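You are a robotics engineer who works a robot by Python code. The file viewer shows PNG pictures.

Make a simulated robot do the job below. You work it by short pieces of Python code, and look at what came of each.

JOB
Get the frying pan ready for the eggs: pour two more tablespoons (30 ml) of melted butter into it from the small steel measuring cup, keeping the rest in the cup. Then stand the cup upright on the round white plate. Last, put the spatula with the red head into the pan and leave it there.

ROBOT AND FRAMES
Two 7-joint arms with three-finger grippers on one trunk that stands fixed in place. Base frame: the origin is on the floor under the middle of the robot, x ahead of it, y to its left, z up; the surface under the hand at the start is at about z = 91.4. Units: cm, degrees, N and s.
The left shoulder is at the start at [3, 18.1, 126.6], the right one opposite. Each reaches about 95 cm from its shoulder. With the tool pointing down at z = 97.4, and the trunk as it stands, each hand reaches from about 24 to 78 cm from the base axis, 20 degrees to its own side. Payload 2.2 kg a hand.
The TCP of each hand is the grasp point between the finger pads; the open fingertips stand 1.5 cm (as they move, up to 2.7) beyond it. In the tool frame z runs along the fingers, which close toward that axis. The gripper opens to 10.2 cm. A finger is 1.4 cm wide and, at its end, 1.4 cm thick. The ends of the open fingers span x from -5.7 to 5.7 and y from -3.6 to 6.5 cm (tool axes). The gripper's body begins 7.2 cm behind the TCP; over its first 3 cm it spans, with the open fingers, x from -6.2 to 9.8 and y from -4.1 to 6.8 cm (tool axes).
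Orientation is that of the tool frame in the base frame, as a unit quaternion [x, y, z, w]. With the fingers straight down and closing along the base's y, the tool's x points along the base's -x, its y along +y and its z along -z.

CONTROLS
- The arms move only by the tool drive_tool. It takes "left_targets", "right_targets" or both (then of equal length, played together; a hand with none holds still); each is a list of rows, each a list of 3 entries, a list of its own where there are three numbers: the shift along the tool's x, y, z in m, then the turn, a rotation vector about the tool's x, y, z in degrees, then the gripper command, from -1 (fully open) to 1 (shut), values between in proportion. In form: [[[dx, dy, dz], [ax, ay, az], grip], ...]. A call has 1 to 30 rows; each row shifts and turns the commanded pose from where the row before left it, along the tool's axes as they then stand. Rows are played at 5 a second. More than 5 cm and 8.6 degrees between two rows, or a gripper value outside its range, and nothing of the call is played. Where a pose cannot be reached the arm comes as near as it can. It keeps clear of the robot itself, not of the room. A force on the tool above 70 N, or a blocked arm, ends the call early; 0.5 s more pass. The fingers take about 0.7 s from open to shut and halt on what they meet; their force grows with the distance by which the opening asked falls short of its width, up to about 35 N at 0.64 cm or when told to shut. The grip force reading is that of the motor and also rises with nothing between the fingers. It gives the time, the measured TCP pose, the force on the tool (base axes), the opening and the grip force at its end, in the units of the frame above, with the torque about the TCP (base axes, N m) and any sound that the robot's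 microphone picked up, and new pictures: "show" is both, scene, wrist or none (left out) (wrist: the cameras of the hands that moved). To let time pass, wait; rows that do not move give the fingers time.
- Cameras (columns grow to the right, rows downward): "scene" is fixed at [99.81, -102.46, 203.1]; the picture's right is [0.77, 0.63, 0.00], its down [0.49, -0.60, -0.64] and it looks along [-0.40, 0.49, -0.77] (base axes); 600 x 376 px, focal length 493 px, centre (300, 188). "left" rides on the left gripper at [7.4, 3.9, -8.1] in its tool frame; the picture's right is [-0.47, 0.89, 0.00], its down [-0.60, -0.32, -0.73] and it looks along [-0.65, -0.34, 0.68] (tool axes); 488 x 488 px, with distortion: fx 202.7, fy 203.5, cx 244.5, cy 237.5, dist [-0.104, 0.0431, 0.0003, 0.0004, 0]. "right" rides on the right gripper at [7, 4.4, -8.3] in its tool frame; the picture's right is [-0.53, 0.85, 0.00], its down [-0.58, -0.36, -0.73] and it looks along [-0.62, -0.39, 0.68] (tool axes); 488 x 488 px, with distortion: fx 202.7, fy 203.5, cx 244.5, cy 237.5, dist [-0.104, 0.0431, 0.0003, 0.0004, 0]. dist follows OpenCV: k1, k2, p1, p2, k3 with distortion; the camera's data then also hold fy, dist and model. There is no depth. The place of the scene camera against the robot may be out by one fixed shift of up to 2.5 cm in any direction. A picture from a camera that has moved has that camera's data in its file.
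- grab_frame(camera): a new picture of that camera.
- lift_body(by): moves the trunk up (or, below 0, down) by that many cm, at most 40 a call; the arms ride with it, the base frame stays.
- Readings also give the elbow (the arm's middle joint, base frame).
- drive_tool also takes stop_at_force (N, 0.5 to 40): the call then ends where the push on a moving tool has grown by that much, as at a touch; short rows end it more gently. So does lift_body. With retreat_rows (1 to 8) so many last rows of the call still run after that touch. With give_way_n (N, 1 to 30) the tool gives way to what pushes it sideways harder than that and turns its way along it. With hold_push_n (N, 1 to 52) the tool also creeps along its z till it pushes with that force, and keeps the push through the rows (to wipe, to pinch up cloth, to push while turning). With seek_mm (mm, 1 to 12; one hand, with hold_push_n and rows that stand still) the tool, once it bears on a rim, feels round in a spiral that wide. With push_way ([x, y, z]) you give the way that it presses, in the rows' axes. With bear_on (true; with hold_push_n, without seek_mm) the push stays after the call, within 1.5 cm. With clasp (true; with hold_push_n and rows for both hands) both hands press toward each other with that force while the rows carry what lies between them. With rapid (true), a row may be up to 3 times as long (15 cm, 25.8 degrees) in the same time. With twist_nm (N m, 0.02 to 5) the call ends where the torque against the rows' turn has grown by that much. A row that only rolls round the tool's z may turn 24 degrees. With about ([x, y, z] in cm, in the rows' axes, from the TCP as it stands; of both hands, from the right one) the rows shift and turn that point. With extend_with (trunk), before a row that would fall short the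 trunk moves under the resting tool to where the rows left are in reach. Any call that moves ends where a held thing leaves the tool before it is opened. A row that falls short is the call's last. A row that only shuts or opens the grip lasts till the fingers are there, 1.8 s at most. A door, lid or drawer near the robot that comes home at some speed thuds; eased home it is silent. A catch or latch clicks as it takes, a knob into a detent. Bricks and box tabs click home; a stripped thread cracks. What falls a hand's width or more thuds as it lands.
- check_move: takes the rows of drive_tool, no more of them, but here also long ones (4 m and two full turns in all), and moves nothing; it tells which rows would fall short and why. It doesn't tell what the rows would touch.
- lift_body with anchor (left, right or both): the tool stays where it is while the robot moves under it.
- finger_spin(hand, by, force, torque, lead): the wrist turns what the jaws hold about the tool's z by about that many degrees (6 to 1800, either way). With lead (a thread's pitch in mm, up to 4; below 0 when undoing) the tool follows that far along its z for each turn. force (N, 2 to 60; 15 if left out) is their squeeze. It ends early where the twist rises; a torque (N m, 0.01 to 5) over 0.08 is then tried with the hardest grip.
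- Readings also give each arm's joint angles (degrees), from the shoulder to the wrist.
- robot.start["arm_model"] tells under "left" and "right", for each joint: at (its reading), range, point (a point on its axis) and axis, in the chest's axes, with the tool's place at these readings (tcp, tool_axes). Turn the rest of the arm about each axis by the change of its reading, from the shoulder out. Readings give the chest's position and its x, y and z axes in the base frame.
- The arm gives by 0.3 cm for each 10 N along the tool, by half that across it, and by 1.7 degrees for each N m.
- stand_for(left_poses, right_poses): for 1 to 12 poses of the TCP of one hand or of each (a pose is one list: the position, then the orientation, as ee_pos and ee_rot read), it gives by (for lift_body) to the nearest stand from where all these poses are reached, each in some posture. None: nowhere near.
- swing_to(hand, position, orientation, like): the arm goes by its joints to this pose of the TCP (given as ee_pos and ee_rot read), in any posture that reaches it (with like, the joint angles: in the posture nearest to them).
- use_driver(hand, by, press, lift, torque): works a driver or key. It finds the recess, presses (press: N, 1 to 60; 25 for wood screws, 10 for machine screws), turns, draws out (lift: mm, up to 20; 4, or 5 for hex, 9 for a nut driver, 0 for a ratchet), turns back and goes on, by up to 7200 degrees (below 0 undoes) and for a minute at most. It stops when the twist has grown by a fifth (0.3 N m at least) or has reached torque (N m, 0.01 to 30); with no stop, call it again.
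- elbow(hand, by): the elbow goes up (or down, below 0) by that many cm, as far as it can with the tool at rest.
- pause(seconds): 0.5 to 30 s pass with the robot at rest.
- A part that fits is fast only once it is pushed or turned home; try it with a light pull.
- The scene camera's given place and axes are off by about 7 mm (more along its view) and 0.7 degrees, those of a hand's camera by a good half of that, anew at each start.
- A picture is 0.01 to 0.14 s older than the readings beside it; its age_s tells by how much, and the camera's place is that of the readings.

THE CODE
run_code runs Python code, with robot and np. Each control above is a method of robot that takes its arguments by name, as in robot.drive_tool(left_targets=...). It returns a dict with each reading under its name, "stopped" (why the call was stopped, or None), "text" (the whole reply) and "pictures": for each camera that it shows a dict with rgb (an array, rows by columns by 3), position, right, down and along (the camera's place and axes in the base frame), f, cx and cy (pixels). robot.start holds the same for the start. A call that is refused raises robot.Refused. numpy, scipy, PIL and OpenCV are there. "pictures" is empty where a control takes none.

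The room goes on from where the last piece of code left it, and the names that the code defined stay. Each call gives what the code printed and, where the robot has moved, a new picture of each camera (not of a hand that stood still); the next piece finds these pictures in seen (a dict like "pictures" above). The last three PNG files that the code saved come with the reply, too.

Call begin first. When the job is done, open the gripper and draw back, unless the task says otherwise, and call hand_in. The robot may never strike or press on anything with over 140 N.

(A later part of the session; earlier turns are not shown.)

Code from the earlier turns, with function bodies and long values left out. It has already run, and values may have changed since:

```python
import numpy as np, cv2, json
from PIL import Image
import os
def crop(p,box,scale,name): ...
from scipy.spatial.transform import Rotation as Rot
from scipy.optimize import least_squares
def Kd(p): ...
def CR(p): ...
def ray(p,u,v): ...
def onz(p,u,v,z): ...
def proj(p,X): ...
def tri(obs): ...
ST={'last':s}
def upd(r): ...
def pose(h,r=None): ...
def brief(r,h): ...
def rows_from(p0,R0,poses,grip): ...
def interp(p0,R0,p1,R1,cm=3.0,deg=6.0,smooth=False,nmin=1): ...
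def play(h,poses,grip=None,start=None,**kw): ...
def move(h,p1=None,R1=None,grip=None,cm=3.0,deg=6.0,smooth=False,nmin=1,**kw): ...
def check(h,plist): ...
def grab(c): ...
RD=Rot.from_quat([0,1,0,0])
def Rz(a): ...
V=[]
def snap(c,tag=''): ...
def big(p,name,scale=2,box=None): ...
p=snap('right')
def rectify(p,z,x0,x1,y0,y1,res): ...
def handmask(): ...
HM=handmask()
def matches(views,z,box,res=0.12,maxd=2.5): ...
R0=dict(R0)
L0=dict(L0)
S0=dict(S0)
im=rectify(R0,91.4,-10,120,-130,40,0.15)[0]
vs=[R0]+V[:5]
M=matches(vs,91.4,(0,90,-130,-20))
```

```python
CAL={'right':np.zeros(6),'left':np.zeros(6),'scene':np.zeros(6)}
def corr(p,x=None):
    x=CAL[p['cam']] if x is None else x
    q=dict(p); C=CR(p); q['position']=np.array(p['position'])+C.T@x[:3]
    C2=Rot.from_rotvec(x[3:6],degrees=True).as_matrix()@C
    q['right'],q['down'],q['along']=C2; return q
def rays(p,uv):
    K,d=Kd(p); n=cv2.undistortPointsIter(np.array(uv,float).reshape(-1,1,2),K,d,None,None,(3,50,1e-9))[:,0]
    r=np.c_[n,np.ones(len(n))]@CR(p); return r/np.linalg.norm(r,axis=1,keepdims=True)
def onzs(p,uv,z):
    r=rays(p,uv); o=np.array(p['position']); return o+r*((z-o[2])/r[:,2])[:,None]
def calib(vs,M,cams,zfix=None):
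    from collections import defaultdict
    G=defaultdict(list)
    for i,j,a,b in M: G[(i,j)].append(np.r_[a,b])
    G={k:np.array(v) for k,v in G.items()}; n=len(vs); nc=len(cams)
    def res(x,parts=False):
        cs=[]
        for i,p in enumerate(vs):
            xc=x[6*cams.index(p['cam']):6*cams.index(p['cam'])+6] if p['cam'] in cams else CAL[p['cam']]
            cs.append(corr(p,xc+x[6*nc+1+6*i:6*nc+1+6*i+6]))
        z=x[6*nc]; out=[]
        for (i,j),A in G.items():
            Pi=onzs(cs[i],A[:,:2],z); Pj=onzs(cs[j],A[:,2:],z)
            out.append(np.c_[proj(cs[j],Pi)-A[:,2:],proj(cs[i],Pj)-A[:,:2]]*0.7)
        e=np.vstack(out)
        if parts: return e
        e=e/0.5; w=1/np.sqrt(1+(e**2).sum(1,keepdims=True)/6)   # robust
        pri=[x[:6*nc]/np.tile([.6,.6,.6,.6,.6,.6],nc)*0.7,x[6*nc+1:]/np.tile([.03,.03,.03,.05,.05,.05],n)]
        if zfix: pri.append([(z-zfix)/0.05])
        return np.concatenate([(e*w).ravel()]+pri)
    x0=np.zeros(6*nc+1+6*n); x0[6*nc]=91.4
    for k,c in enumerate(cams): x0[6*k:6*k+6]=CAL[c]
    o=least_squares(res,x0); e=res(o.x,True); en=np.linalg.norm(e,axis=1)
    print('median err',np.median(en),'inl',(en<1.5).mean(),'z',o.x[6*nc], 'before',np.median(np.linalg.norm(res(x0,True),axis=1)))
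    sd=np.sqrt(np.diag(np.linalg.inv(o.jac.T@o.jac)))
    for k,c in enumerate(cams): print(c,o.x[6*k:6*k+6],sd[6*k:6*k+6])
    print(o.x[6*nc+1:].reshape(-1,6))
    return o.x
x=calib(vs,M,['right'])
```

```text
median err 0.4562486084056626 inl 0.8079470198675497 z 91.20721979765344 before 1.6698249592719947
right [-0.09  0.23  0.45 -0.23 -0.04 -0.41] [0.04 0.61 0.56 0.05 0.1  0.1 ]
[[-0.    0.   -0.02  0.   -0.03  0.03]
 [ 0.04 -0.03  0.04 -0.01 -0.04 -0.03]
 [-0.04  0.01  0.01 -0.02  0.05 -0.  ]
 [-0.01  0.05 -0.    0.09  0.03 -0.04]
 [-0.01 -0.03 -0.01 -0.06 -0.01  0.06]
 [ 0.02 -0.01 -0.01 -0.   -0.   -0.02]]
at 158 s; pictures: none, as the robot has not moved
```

```python
x=calib(vs,M,['right'],zfix=91.4); CAL['right']=x[:6].copy()
move('right',[27,-72,122],RD,smooth=True,cm=4,deg=8)
def rect_plane(p,O,ex,ey,x0,x1,y0,y1,res):
    X,Y=np.meshgrid(np.arange(x0,x1,res),np.arange(y0,y1,res)); P=O+X.reshape(-1,1)*ex+Y.reshape(-1,1)*ey
    c=(P-np.array(p['position']))@CR(p).T
    uv=proj(p,P); uv[(c[:,2]<=0.1)|(np.hypot(c[:,0],c[:,1])>2.2*c[:,2])]=-100
    im=cv2.remap(p['rgb'],uv[:,0].reshape(X.shape).astype(np.float32),uv[:,1].reshape(X.shape).astype(np.float32),cv2.INTER_CUBIC)
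    return im
def gridded(im,x0,x1,y0,y1,res,step=1,lab=1):
    im=im.copy(); ov=im.copy()
    for x in np.arange(np.ceil(x0/step)*step,x1,step):
        u=int(round((x-x0)/res)); cv2.line(ov,(u,0),(u,im.shape[0]),(0,255,255),1)
    for y in np.arange(np.ceil(y0/step)*step,y1,step):
        v=int(round((y-y0)/res)); cv2.line(ov,(0,v),(im.shape[1],v),(0,255,255),1)
    im=cv2.addWeighted(im,0.7,ov,0.3,0)
    for x in np.arange(np.ceil(x0/step/lab)*step*lab,x1,step*lab): cv2.putText(im,'%g'%x,(int((x-x0)/res)+2,12),0,0.4,(255,255,255),1)
    for y in np.arange(np.ceil(y0/step/lab)*step*lab,y1,step*lab): cv2.putText(im,'%g'%y,(2,int((y-y0)/res)-2),0,0.4,(255,255,255),1)
    return im
ims=[];FG=[]
for g in (-1,-0.5,0.2,0.6,1.0):
    r=move('right',grip=g,nmin=5); p=snap('right','g%g'%g); FG.append(p); p['w']=ST['last']['right_grip_width']
    tp,tR=p['tp'],p['tR']; b=(-2,9,-8,5,0.025)
    im=rect_plane(corr(p),tp,tR.apply([0,1,0]),tR.apply([0,0,1]),*b); im=(255*(im/255.)**0.6).astype(np.uint8); im=gridded(im,*b)
    cv2.putText(im,'w=%.2f'%p['w'],(200,40),0,0.8,(255,255,0),2); ims.append(im)
ims.append(cv2.resize(FG[-1]['rgb'],(ims[0].shape[1],ims[0].shape[0])))
Image.fromarray(np.vstack([np.hstack(ims[:3]),np.hstack(ims[3:])])).save('a.png')
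Image.fromarray(np.vstack([np.hstack([FG[1]['rgb'],FG[2]['rgb']]),np.hstack([FG[3]['rgb'],FG[4]['rgb']])])).save('b.png')
```

```text
median err 0.4559393453237455 inl 0.8079470198675497 z 91.39930462077022 before 1.6698249592719947
right [-0.09  0.37  0.32 -0.23 -0.04 -0.41] [0.04 0.06 0.06 0.05 0.1  0.1 ]
[[-0.    0.   -0.02  0.   -0.03  0.03]
 [ 0.03 -0.03  0.04 -0.01 -0.04 -0.03]
 [-0.04  0.01  0.01 -0.02  0.05 -0.  ]
 [-0.01  0.05 -0.    0.09  0.03 -0.04]
 [-0.01 -0.03 -0.01 -0.06 -0.01  0.06]
 [ 0.02 -0.01 -0.01 -0.   -0.   -0.02]]
right t 160.6 stop None pos [ 26.84 -71.83 122.  ] q [ 0.002  1.    -0.002  0.001] F [-0.1, -0.6, -0.8] T [-0.04, 0.04, 0.01] w 9.95 gf 0.1 J [61.7, 11.7, 12.6, 68.8, -10.1, 69.1, -59.4]
right t 161.7 stop None pos [ 26.87 -71.85 122.01] q [ 0.002  1.    -0.002  0.   ] F [-0.2, -0.2, 0.4] T [0.01, -0.01, 0.04] w 9.95 gf 0.1 J [61.7, 11.8, 12.5, 68.7, -10.1, 69.2, -59.5]
view 5 right g-1 [ 19.84 -67.58 130.33]
right t 164.1 stop None pos [ 26.87 -71.83 122.02] q [ 0.002  1.    -0.001  0.   ] F [-0.8, 0.2, 0.0] T [0.01, 0.02, -0.04] w 7.49 gf 0.0 J [61.7, 11.8, 12.5, 68.7, -10.1, 69.3, -59.4]
view 6 right g-0.5 [ 19.85 -67.57 130.34]
right t 166.5 stop None pos [ 26.87 -71.81 122.02] q [ 0.002  1.     0.    -0.002] F [0.3, 0.1, -0.8] T [0.0, -0.01, -0.02] w 3.88 gf 0.0 J [61.7, 11.9, 12.5, 68.6, -10.1, 69.4, -59.4]
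view 7 right g0.2 [ 19.85 -67.52 130.3 ]
right t 168.7 stop None pos [ 27.   -71.94 122.14] q [ 0.001  1.    -0.003  0.001] F [-1.2, -0.7, -0.1] T [-0.01, 0.0, -0.02] w 1.74 gf 0.0 J [61.7, 11.6, 12.6, 68.8, -10.1, 68.9, -59.4]
view 8 right g0.6 [ 19.95 -67.5  130.25]
right t 170.9 stop None pos [ 26.95 -71.95 122.15] q [ 0.002  1.    -0.002  0.   ] F [0.2, -0.1, 0.0] T [-0.04, -0.02, 0.01] w 0.0 gf 34.4 J [61.7, 11.7, 12.6, 68.8, -10.1, 69.0, -59.5]
view 9 right g1 [ 19.91 -67.51 130.27]
at 172 s; pictures: scene, right, a.png, b.png
```

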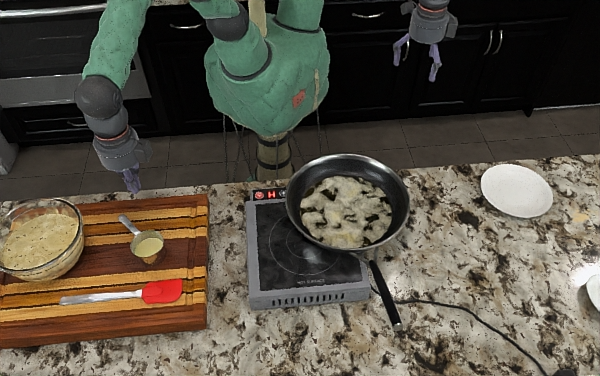

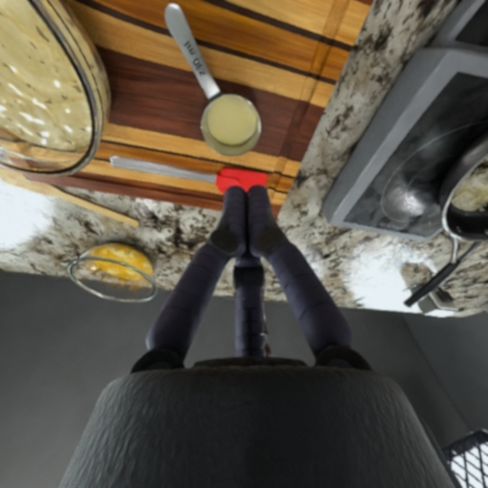

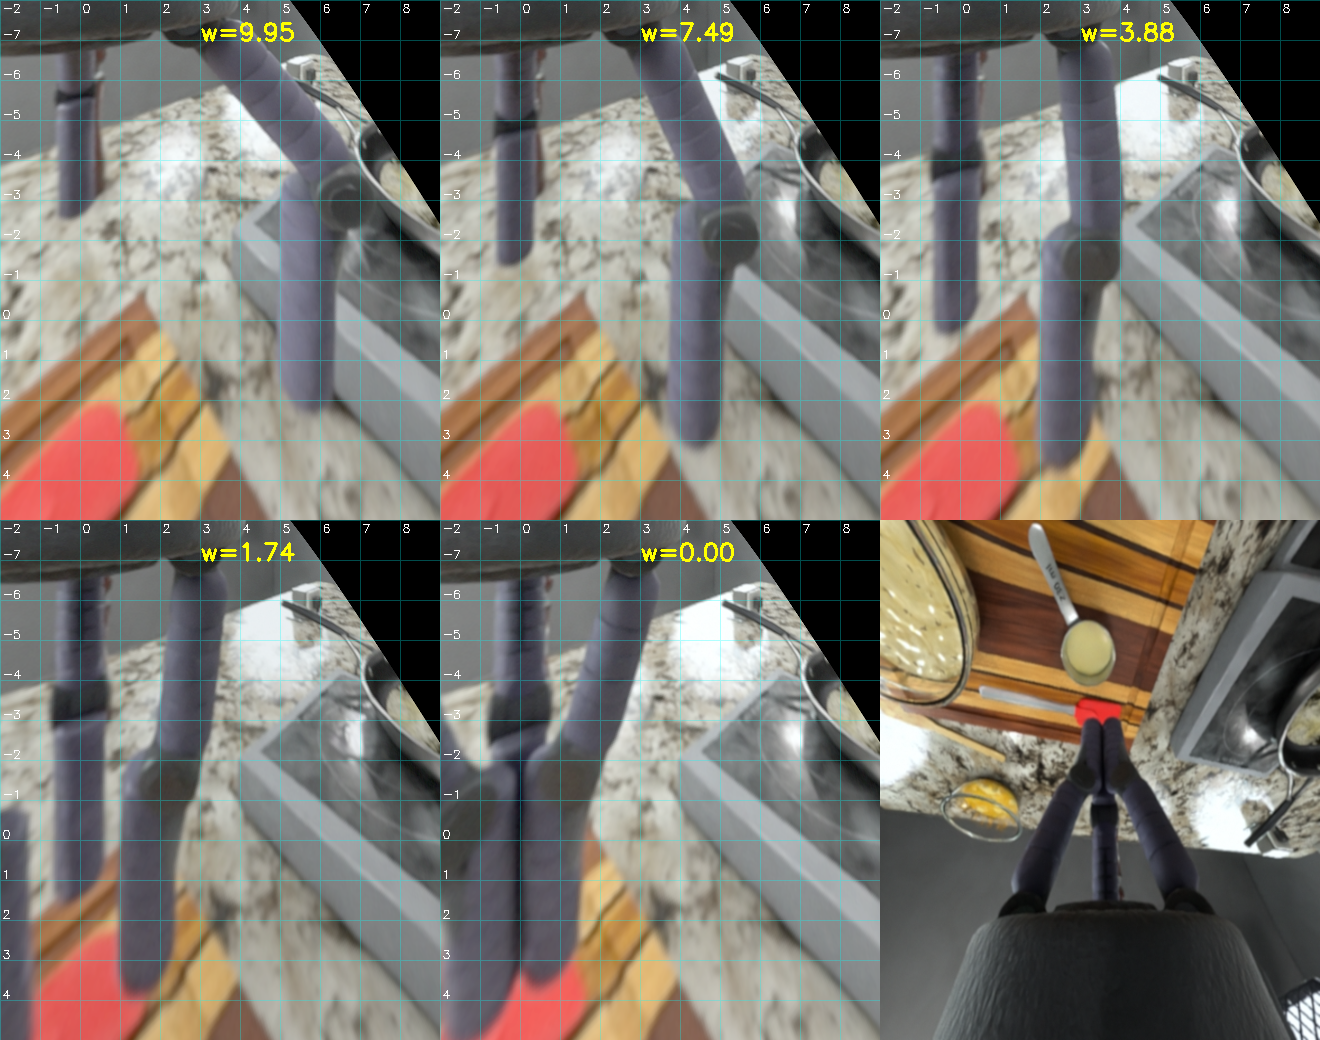

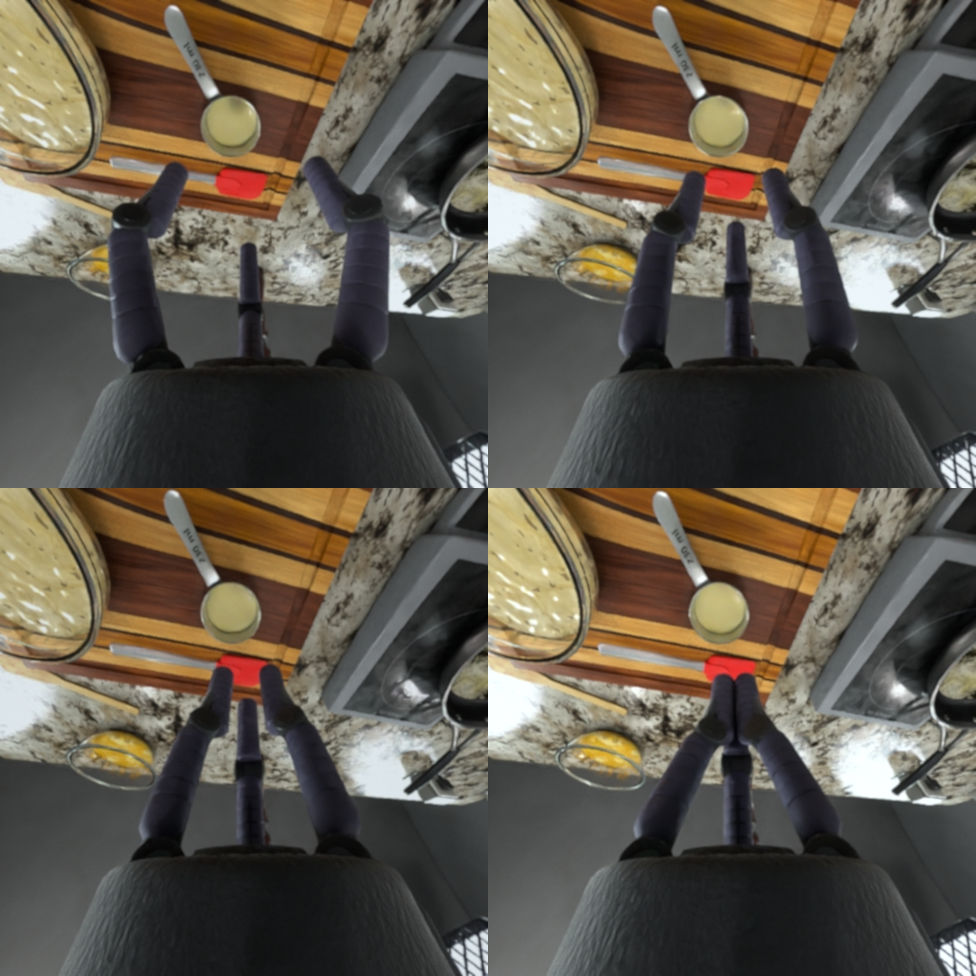

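```python
move('right',grip=-1,nmin=5)
def circ(c,r,n=72,R=None,a0=0,a1=360):
    a=np.radians(np.linspace(a0,a1,n,endpoint=(a1-a0<360))); P=np.stack([r*np.cos(a),r*np.sin(a),0*a],1)
    return np.array(c)+(P if R is None else R.apply(P))
def overlay(p,curves,center,half=60,scale=5,gam=1.0):
    c=proj(p,center)[0]; x0,y0=int(c[0]-half),int(c[1]-half)
    im=np.array(Image.fromarray(p['rgb']).crop((x0,y0,x0+2*half,y0+2*half)).resize((int(2*half*scale),)*2,Image.BICUBIC))
    if gam!=1: im=(255*(im/255.)**gam).astype(np.uint8)
    cols=[(255,0,0),(0,0,255),(0,255,0),(255,0,255),(0,255,255)]
    for k,C in enumerate(curves):
        for u,v in proj(p,C): cv2.circle(im,(int(round((u-x0+0.5)*scale-0.5)),int(round((v-y0+0.5)*scale-0.5))),1,cols[k%5],-1)
    return im
def sheet(ims,nc,name):
    while len(ims)%nc: ims.append(np.zeros_like(ims[0]))
    Image.fromarray(np.vstack([np.hstack(ims[i:i+nc]) for i in range(0,len(ims),nc)])).save(name)
C=[corr(v) for v in V]
obs=[(C[0],463/2,261/2),(C[1],361/1.5,216/1.5),(C[2],(1016-732)/1.5,252/1.5),(C[3],447/1.5,(958-732)/1.5),(C[4],(1138-732)/1.5,(897-732)/1.5)]
cc,e=tri(obs);print(cc,e)
sheet([overlay(C[i],[circ(cc,3.9)],cc,60,4) for i in range(5)]+[overlay(corr(R0),[circ(cc,3.9)],cc,30,8)],3,'a.png')
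```

```text
right t 173.9 stop None pos [ 26.9  -71.82 122.04] q [0.002 1.    0.001 0.001] F [-0.1, 0.0, -0.5] T [0.0, -0.01, -0.01] w 9.98 gf 0.1 J [61.8, 11.9, 12.4, 68.6, -9.7, 69.5, -59.7]
[ 27.   -74.37 100.45] [0.07 0.21 0.05 0.34 0.21]
at 174 s; pictures: scene, right, a.png
```

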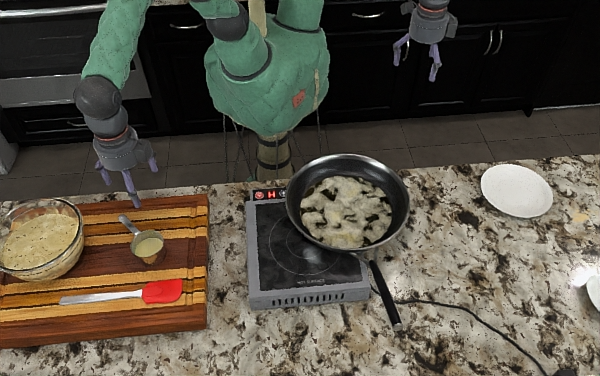

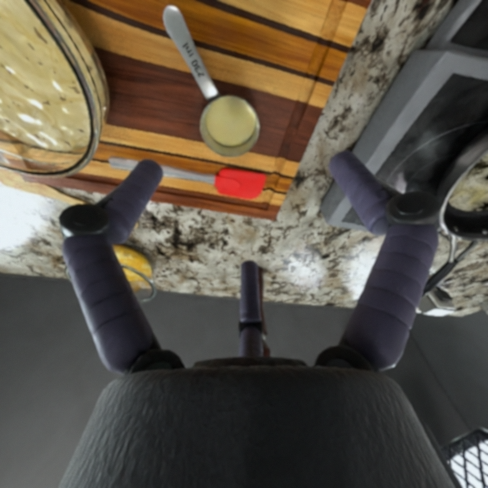

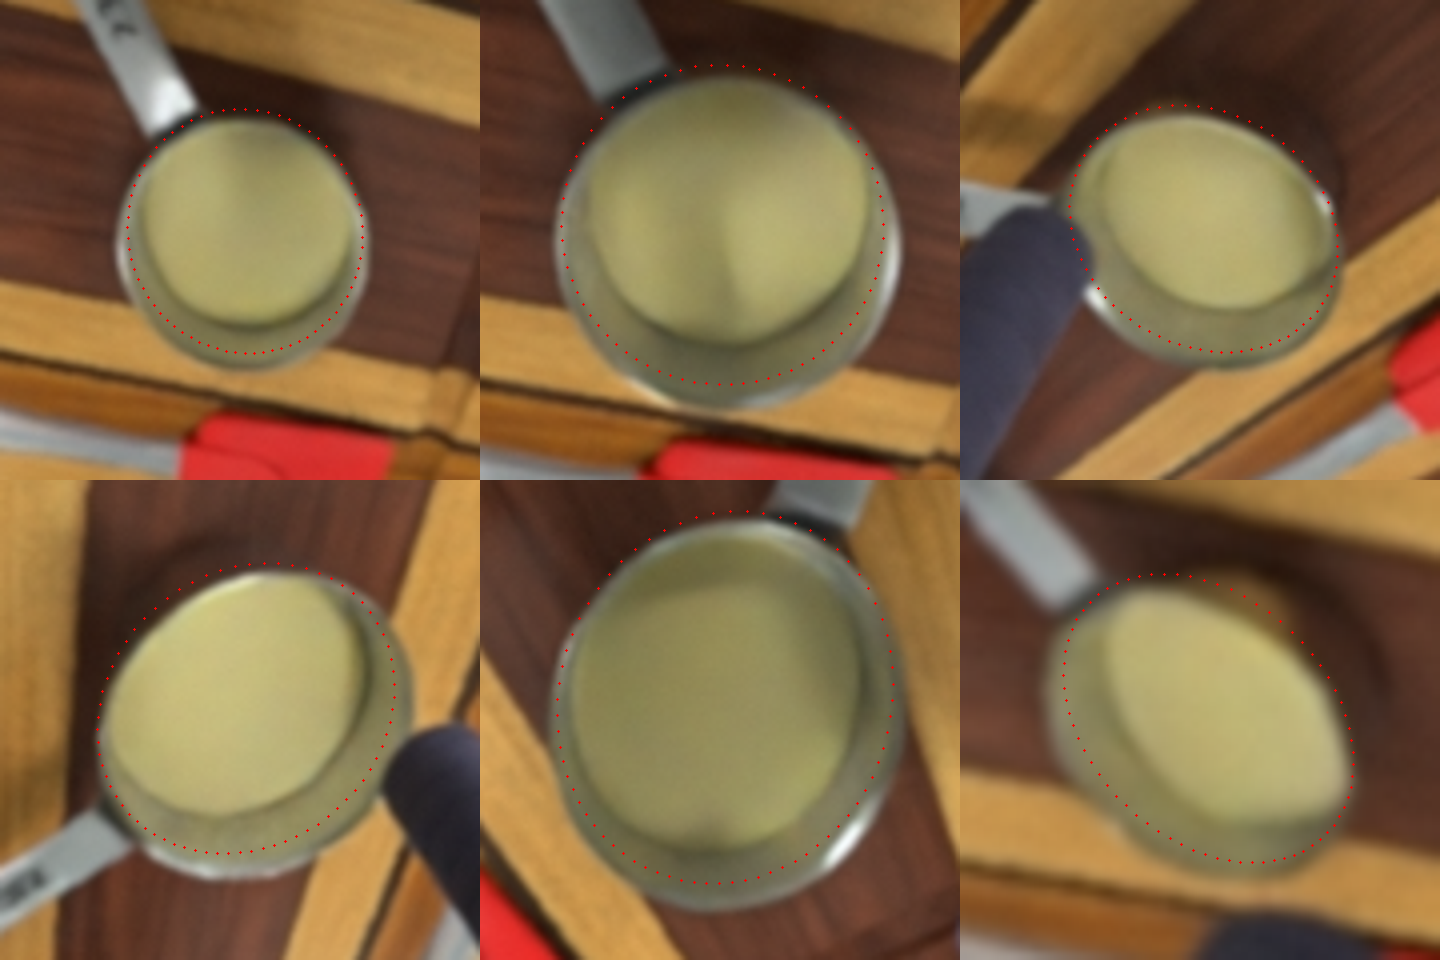

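```python
def tile2px(p,center,half,scale,pts,ox=0,oy=0):
    c=proj(p,center)[0]; x0,y0=int(c[0]-half),int(c[1]-half); pts=np.array(pts,float)
    return np.c_[(pts[:,0]-ox+0.5)/scale-0.5+x0,(pts[:,1]-oy+0.5)/scale-0.5+y0]
def fitcirc(obs,x0,fix=None):
    def res(x):
        out=[]
        for p,uv in obs:
            P=onzs(p,uv,x[2]); out.append(np.hypot(P[:,0]-x[0],P[:,1]-x[1])-x[3])
        if fix is not None: out.append((x[:2]-fix)*30)
        return np.concatenate(out)
    o=least_squares(res,x0,loss='soft_l1',f_scale=0.05); print(o.x,'rms',np.sqrt(np.mean(res(o.x)**2))); return o.x
rimpts={0:[(116,250),(245,118),(370,245),(245,372),(160,340),(335,335),(330,155)],
1:[(555,245),(730,75),(902,255),(730,411),(610,365),(850,365),(845,120)],
2:[(1185,113),(1342,275),(1235,370),(1120,330),(1290,160)],
3:[(100,730),(285,568),(413,705),(235,878),(360,825),(170,615)],
4:[(550,715),(760,519),(905,705),(715,912),(850,850),(600,590),(590,845)]}
liqpts={0:[(146,225),(350,225),(250,324),(180,298),(320,295)],1:[(588,215),(730,344),(868,205),(640,310),(820,305)],
2:[(1103,190),(1225,309),(1300,285),(1140,270)],3:[(210,815),(363,670),(315,770),(140,785)],4:[(572,700),(710,848),(860,680),(820,790),(610,800)]}
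org={0:(0,0),1:(480,0),2:(960,0),3:(0,480),4:(480,480)}
rim=fitcirc([(C[i],tile2px(C[i],cc,60,4,rimpts[i],*org[i])) for i in rimpts],[27,-74.4,101.5,3.9])
liq=fitcirc([(C[i],tile2px(C[i],cc,60,4,liqpts[i],*org[i])) for i in liqpts],[27,-74.4,99,3.6],fix=rim[:2])
# bowl rim
bowl=fitcirc([(S0,np.array([(280/5,170+142/5),(405/5,170+260/5),(300/5,170+425/5),(90/5,170+505/5),(60/5,170+200/5)])),
 (C[0],np.array([(60,40),(130,145),(172,270),(150,340),(80,364)])/2),(C[3],np.array([(297,1195-732),(340,1160-732),(420,1157-732),(480,1195-732)])/1.5)],[8,-92,107,11])
print('handle end',tri([(C[0],341/2,9/2),(C[2],(845-732)/1.5,222/1.5),(C[3],311/1.5,(1047-732)/1.5),(corr(R0),337/4,298/4)]))
print('board corner',tri([(C[0],557/2,451/2),(C[1],436/1.5,375/1.5),(C[4],(1049-732)/1.5,(1087-732)/1.5),(corr(R0),790/4,803/4)]))
```

```text
[ 27.12 -74.34 101.55   4.  ] rms 0.09553760212126174
[ 27.12 -74.34  98.51   3.6 ] rms 0.07995646368440995
[  8.03 -91.41 106.72  10.45] rms 0.6157347251333095
handle end (array([ 14.93, -72.76, 101.53]), array([0.12, 0.13, 0.13, 0.03]))
board corner (array([ 49.95, -78.04,  95.99]), array([0.21, 0.09, 0.13, 0.18]))
at 174 s; pictures: none, as the robot has not moved
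```

```python
i0=len(V)
for (P,yaw) in [([27.1,-74.3,106],0),([27.1,-74.3,106],-45),([27.1,-74.3,106],-90),([27.1,-74.3,106],-135),([27.1,-74.3,106],-180)]:
    move('right',P,Rz(yaw)*RD,smooth=True,cm=4,deg=8)
    snap('right','close')
cc=rim[:3]
sheet([overlay(corr(V[i]),[circ(rim[:3],rim[3]),circ(liq[:3],liq[3])],cc,80,3) for i in range(i0,len(V))],3,'a.png')
```

```text
right t 175.8 stop None pos [ 26.9  -74.24 105.98] q [-0.002  1.    -0.002  0.   ] F [0.3, -0.3, 0.4] T [0.02, -0.02, 0.01] w 9.98 gf 0.0 J [65.3, 23.3, 18.3, 66.6, -10.2, 53.6, -60.9]
view 10 right close [ 19.97 -69.86 114.23]
right t 179.8 stop None pos [ 27.23 -74.42 105.8 ] q [ 0.384  0.923 -0.001 -0.002] F [-0.5, -0.1, 0.2] T [0.03, 0.01, 0.02] w 9.98 gf 0.1 J [65.1, 23.8, 18.8, 65.0, -10.4, 54.6, -15.3]
view 11 right close [ 25.44 -66.5  114.21]
right t 182.5 stop None pos [ 27.16 -74.41 106.  ] q [0.707 0.707 0.002 0.   ] F [0.3, -0.2, -0.3] T [0.02, 0.0, 0.02] w 9.98 gf 0.1 J [65.3, 22.9, 19.7, 64.7, -9.8, 54.5, 29.1]
view 12 right close [ 31.6  -67.45 114.35]
right t 185.2 stop None pos [ 27.16 -74.35 106.1 ] q [ 0.924  0.382  0.002 -0.001] F [1.0, -0.5, 0.0] T [-0.01, 0.01, 0.01] w 9.98 gf 0.0 J [65.3, 22.4, 20.6, 64.2, -9.9, 54.7, 74.2]
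view 13 right close [ 35.06 -72.56 114.36]
right t 188.0 stop None pos [ 27.03 -74.29 106.05] q [ 1.    -0.001 -0.003  0.001] F [0.6, -0.7, -0.4] T [0.02, 0.0, -0.01] w 9.98 gf 0.0 J [65.2, 21.8, 21.8, 63.7, -10.5, 54.7, 119.6]
view 14 right close [ 33.86 -78.66 114.31]
at 189 s; pictures: scene, right, a.png
```

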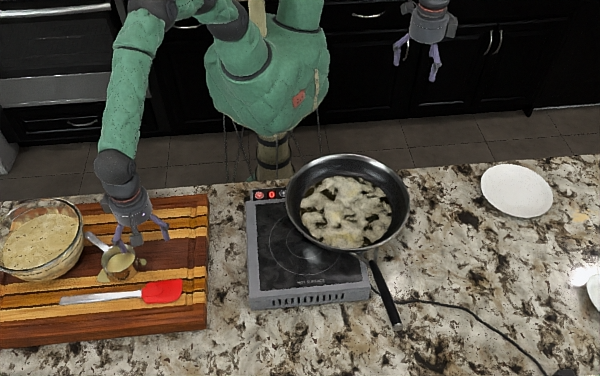

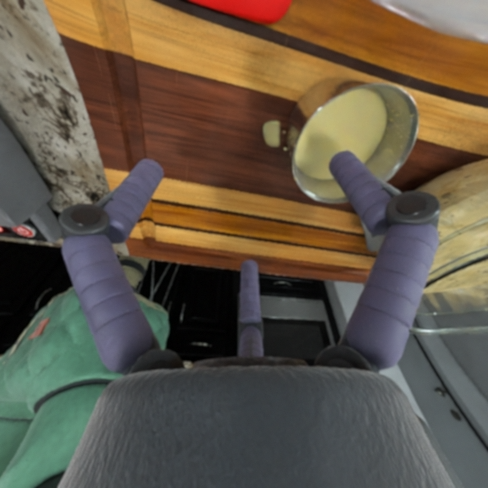

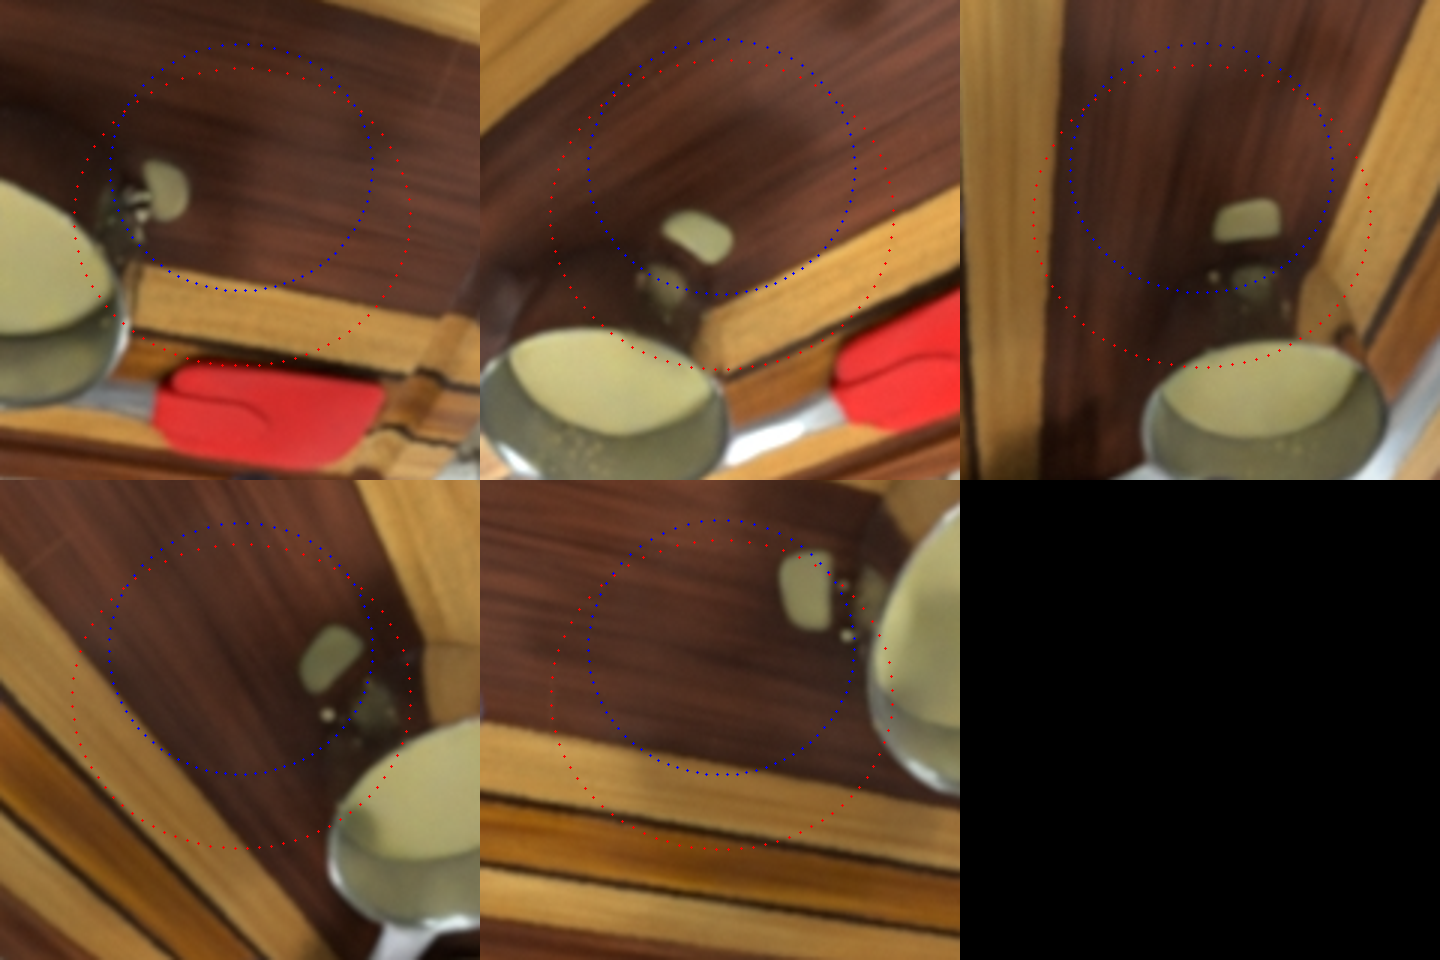

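```python
print(ST['last']['text'])
sc=snap('scene')
big(sc,'a.png',6,(40,180,220,330))
sheet([V[i]['rgb'] for i in range(10,15)]+[V[9]['rgb']],3,'b.png')
print(sorted(os.listdir('pics'))[-40:])
```

```text
t: 188.6
left_ee_pos: [56.96, -4.74, 128.71]
left_ee_rot: [-0.001, 1.0, 0.001, -0.001]
left_contact_force: [0.0, 0.8, -0.6]
left_mean force: [0.0, -0.17, 0.13]
left_torque: [-0.02, 0.01, 0.01]
left_grip_width: 10.0
left_grip_force: 0.0
left_joint angles: [-29.1, 43.7, -3.7, 72.0, -17.8, 78.6, 34.2]
left_elbow: [27.13, 14.08, 155.26]
right_ee_pos: [27.0, -74.25, 106.04]
right_ee_rot: [1.0, 0.0, -0.003, 0.001]
right_contact_force: [0.1, 0.1, 0.2]
right_mean force: [-0.19, 0.12, 0.14]
right_torque: [0.01, -0.02, -0.02]
right_grip_width: 9.98
right_grip_force: 0.1
right_joint angles: [65.2, 21.7, 21.8, 63.8, -10.5, 54.6, 119.5]
right_elbow: [12.51, -47.12, 146.31]
trunk travel left (down, up): [-35.0, 19.0]
chest position: [0.34, -0.31, 126.36]
chest axes: [[1.0, 0.0, -0.0027], [0.0, 1.0, 0.0026], [0.0027, -0.0026, 1.0]]
view 15 scene  [  99.81 -102.46  203.1 ]
['047_right.json', '047_right.png', '050_right.json', '050_right.png', '053_right.json', '053_right.png', '056_right.json', '056_right.png', '059_right.json', '059_right.png', '060_left.json', '060_left.png', '060_right.json', '060_right.png', '060_scene.json', '060_scene.png', '062_left.json', '062_left.png', '062_right.json', '062_right.png', '062_scene.json', '062_scene.png', '065_right.json', '065_right.png', '068_right.json', '068_right.png', '071_right.json', '071_right.png', '074_right.json', '074_right.png', '077_right.json', '077_right.png', '078_left.json', '078_left.png', '078_right.json', '078_right.png', '078_scene.json', '078_scene.png', '080_scene.json', '080_scene.png']
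at 189 s; pictures: scene, a.png, b.png
```

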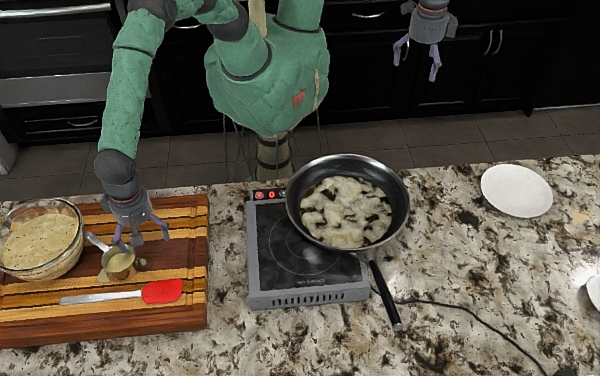

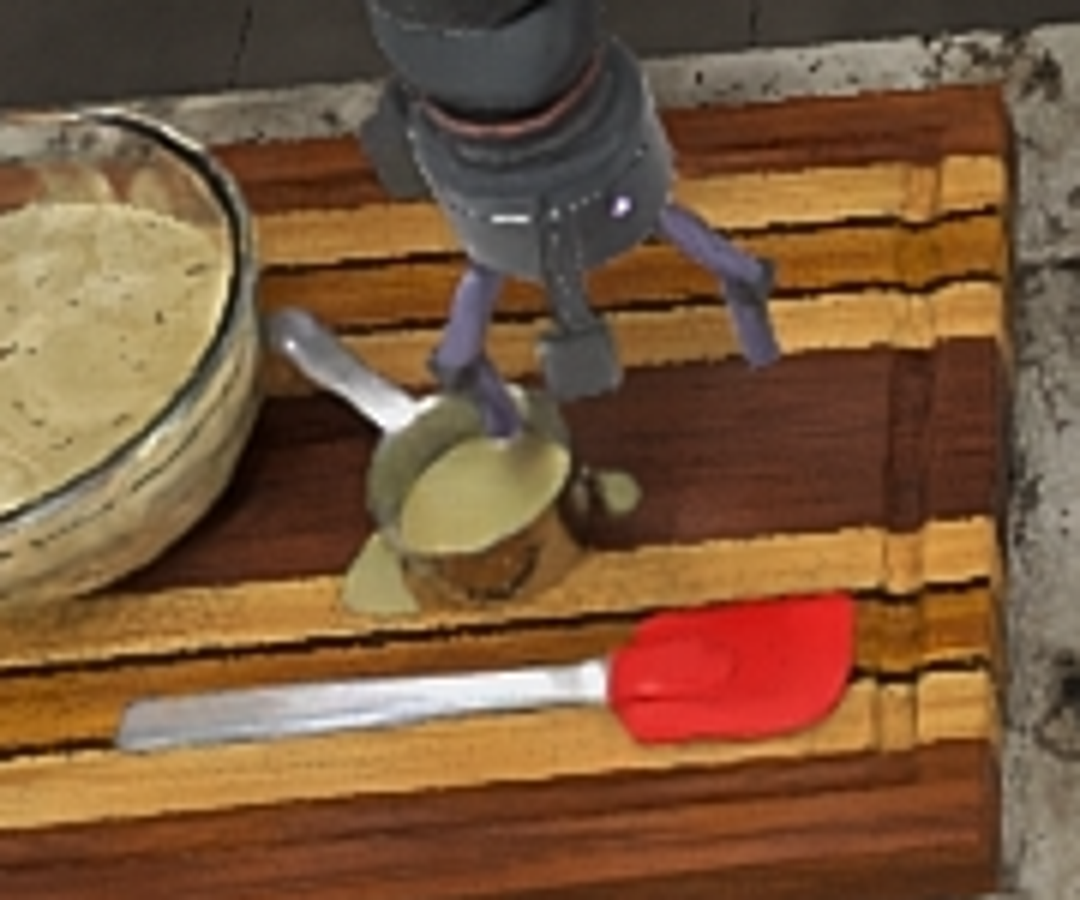

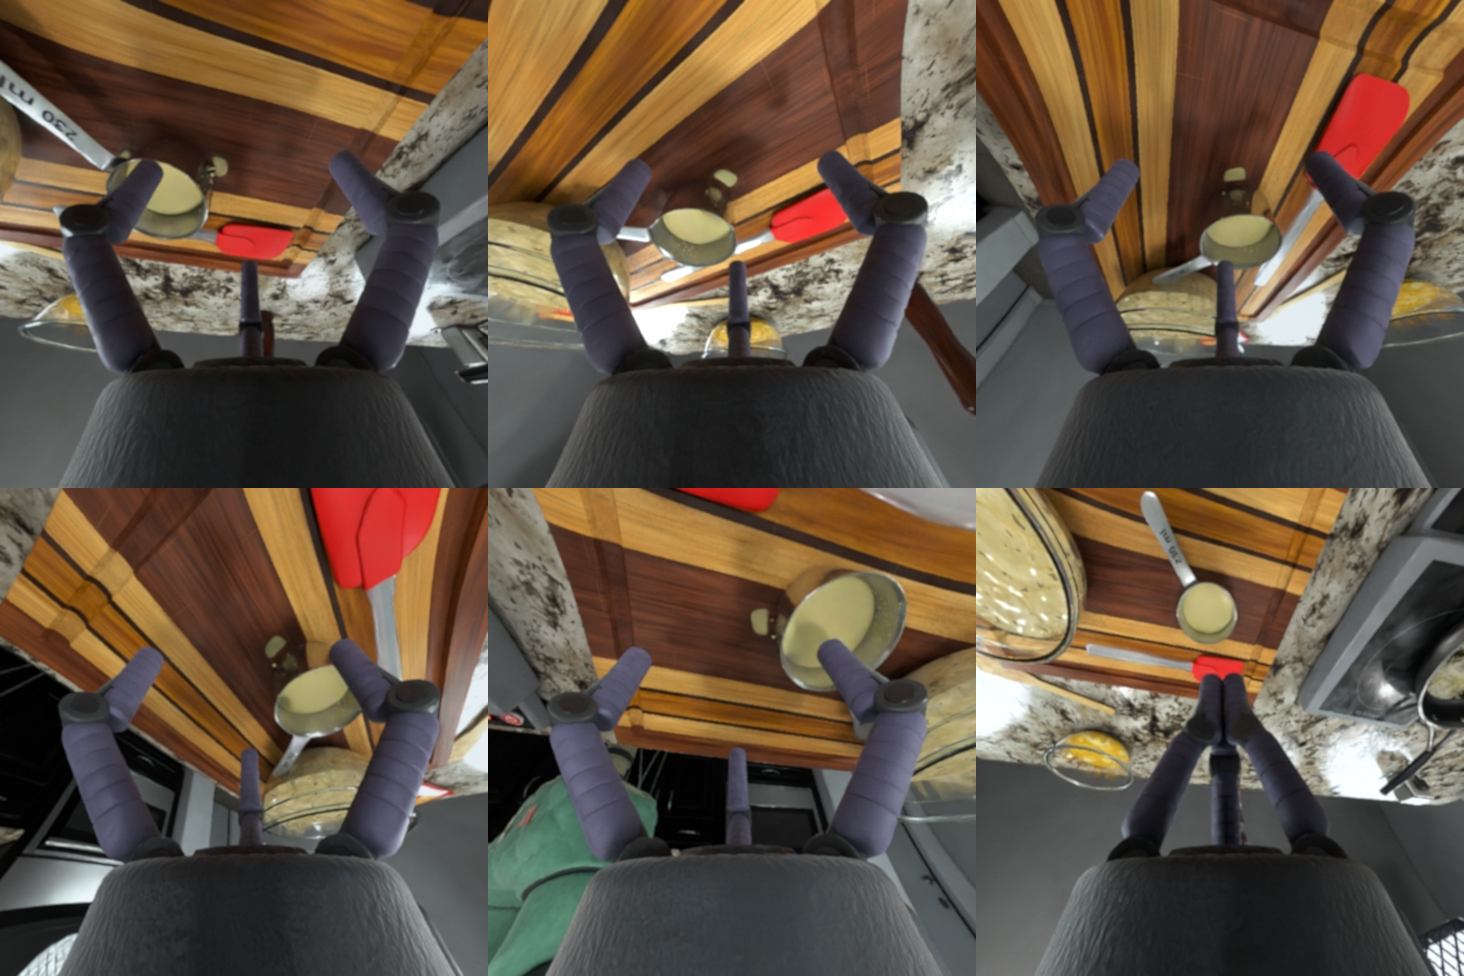

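```python
move('right',[27.1,-74.3,113],cm=1.2,smooth=True)
i0=len(V)
for (P,yaw) in [([27,-80,113],-180),([25,-80,114],-120),([25,-80,114],-60),([27,-81,114],0),([27,-81,114],50)]:
    move('right',P,Rz(yaw)*RD,smooth=True,cm=2,deg=7)
    snap('right','re')
cc=np.array([26,-81,101.5])
sheet([overlay(corr(V[i]),[],cc,80,3) for i in range(i0,len(V))],3,'a.png')
```

```text
right t 191.6 stop None pos [ 27.03 -74.37 113.01] q [ 1.     0.    -0.003  0.001] F [0.2, 0.9, -0.3] T [0.01, -0.04, 0.01] w 9.98 gf 0.1 J [64.1, 17.8, 18.8, 63.7, -10.1, 61.7, 119.2]
right t 193.0 stop None pos [ 27.06 -79.98 113.01] q [ 1.     0.001 -0.001  0.004] F [-1.0, 0.9, -0.2] T [-0.01, -0.04, 0.01] w 9.98 gf 0.0 J [66.4, 29.3, 12.5, 50.6, -8.6, 68.8, 115.2]
view 16 right re [ 33.89 -84.47 121.38]
right t 196.8 stop None pos [ 25.   -79.99 113.95] q [ 0.866  0.5   -0.003 -0.001] F [0.5, 0.2, 0.4] T [-0.01, 0.0, 0.0] w 9.98 gf 0.0 J [68.0, 28.1, 11.6, 52.3, -8.2, 69.4, 53.7]
view 17 right re [ 32.42 -76.26 122.25]
right t 200.5 stop None pos [ 25.13 -79.9  113.87] q [ 0.502  0.865 -0.003  0.   ] F [0.9, 0.4, 0.0] T [0.01, -0.01, 0.02] w 9.98 gf 0.0 J [68.0, 28.1, 10.9, 53.3, -8.1, 68.9, -6.1]
view 18 right re [ 25.39 -71.82 122.23]
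right t 204.4 stop None pos [ 26.92 -80.92 114.22] q [-0.004  1.    -0.002  0.002] F [-0.6, 0.0, 0.4] T [0.01, -0.03, 0.01] w 9.98 gf 0.1 J [66.8, 32.8, 7.9, 48.8, -8.0, 71.7, -66.2]
view 19 right re [ 19.89 -76.62 122.48]
right t 207.6 stop None pos [ 26.93 -81.12 113.89] q [-0.419  0.908  0.003  0.   ] F [0.1, 0.5, 0.5] T [0.02, 0.01, 0.02] w 9.98 gf 0.1 J [66.9, 34.0, 6.9, 48.3, -8.1, 72.5, -115.3]
view 20 right re [ 19.16 -83.55 122.14]
at 208 s; pictures: scene, right, a.png
```

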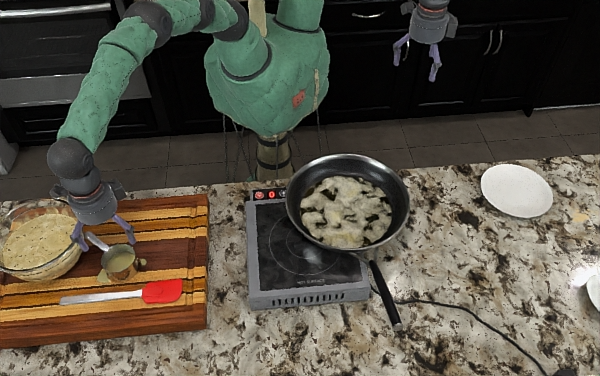

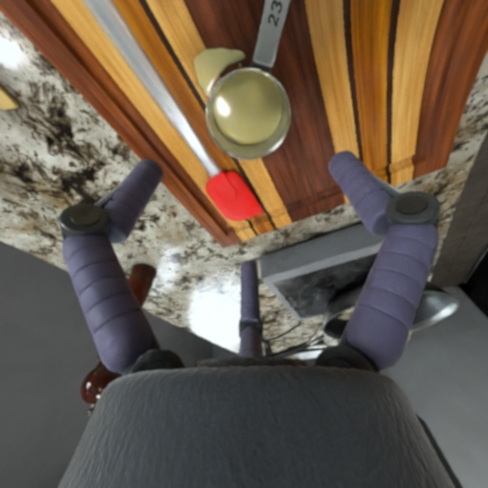

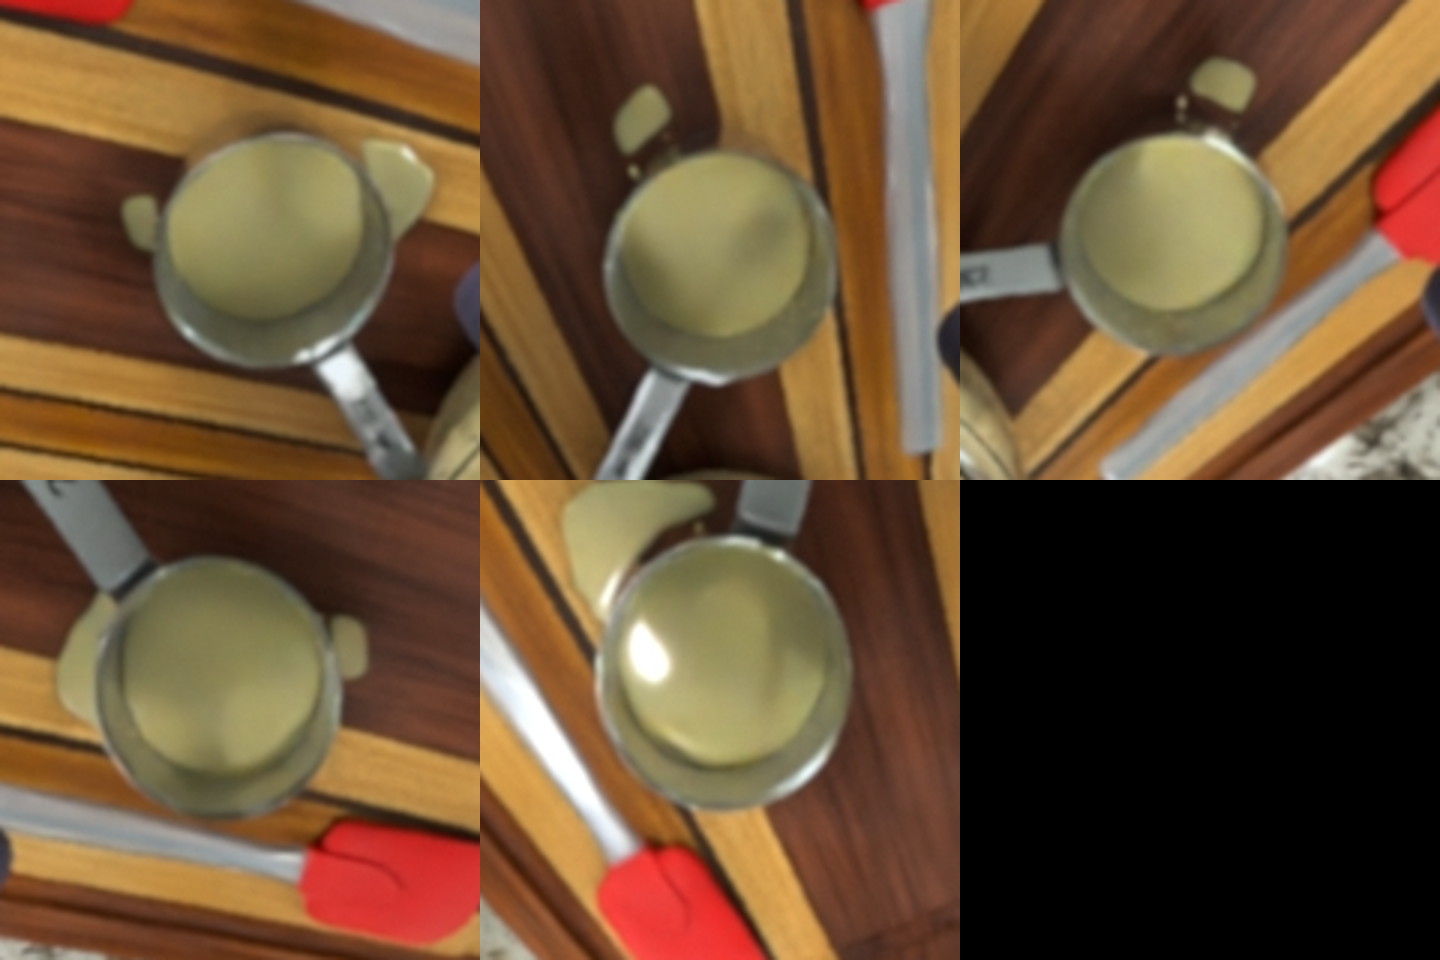

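```python
C=[corr(v) for v in V]
org={16:(0,0),17:(480,0),18:(960,0),19:(0,480),20:(480,480)}
rimpts={16:[(153,255),(285,131),(392,245),(260,367),(185,165),(190,338),(365,165)],17:[(604,270),(725,150),(837,265),(715,385),(805,345),(635,185)],
18:[(1061,240),(1175,131),(1287,240),(1180,354),(1255,322),(1090,165)],19:[(96,685),(215,556),(342,695),(225,818),(310,780),(130,775)],20:[(595,680),(725,535),(852,675),(725,810),(820,765),(630,765),(820,575)]}
liqpts={16:[(168,235),(263,320),(364,220),(335,290),(195,295)],17:[(623,255),(715,335),(810,245),(780,312),(650,312)],18:[(1081,220),(1170,311),(1265,220),(1235,285),(1108,285)],
19:[(123,680),(222,774),(322,672),(290,745),(152,745)],20:[(620,670),(722,765),(827,660),(795,735),(650,735)]}
rim0,liq0=rim.copy(),liq.copy()
rim=fitcirc([(C[i],tile2px(C[i],cc,80,3,rimpts[i],*org[i])) for i in rimpts],[26,-81,101.5,3.9])
liq=fitcirc([(C[i],tile2px(C[i],cc,80,3,liqpts[i],*org[i])) for i in liqpts],[26,-81,99,3.6],fix=rim[:2])
def topview(p,z,cx,cy,half,res,step=1,lab=2,grid=True):
    # columns = +x, rows = -y
    b=(cx-half,cx+half,-cy-half,-cy+half,res)
    im=rect_plane(p,np.array([0,0,z]),np.array([1.,0,0]),np.array([0,-1.,0]),*b)
    return gridded(im,*b,step=step,lab=lab) if grid else im
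sheet([topview(C[i],rim[2],21,-81,11,0.035) for i in (16,17,18,19)],2,'a.png')
```

```text
[ 24.99 -81.37 101.72   3.96] rms 0.10403405720790013
[ 24.99 -81.37  99.11   3.47] rms 0.09419551609922101
at 208 s; pictures: a.png
```

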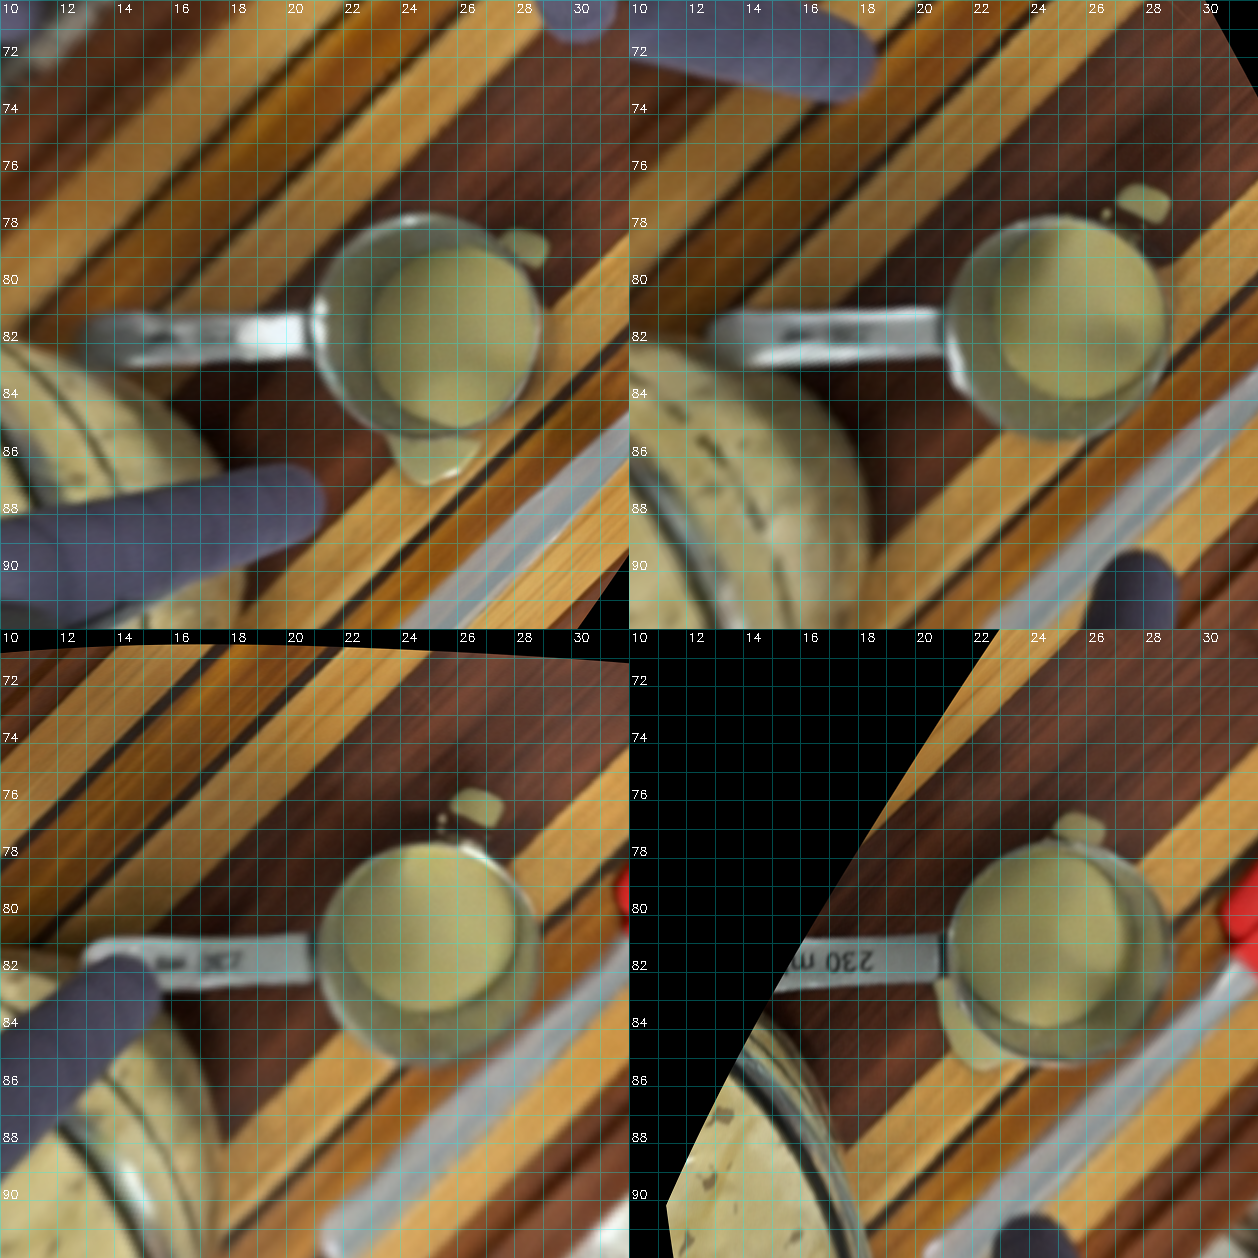

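```python
def fullov(p,curves,scale=1.5):
    im=np.array(Image.fromarray(p['rgb']).resize((int(p['rgb'].shape[1]*scale),int(p['rgb'].shape[0]*scale)),Image.BICUBIC))
    cols=[(255,0,0),(0,0,255),(0,255,0),(255,0,255),(0,255,255)]
    for k,Cv in enumerate(curves):
        Cv=np.atleast_2d(Cv); c=(Cv-np.array(p['position']))@CR(p).T; ok=(c[:,2]>0.1)&(np.hypot(c[:,0],c[:,1])<2.2*c[:,2])
        for u,v in proj(p,Cv)[ok]: cv2.circle(im,(int(round((u+0.5)*scale-0.5)),int(round((v+0.5)*scale-0.5))),1,cols[k%5],-1)
    return im
sheet([fullov(C[i],[circ(bowl[:3],bowl[3],120)]) for i in (9,3,17,18)],2,'a.png')
```

```text
at 208 s; pictures: a.png
```

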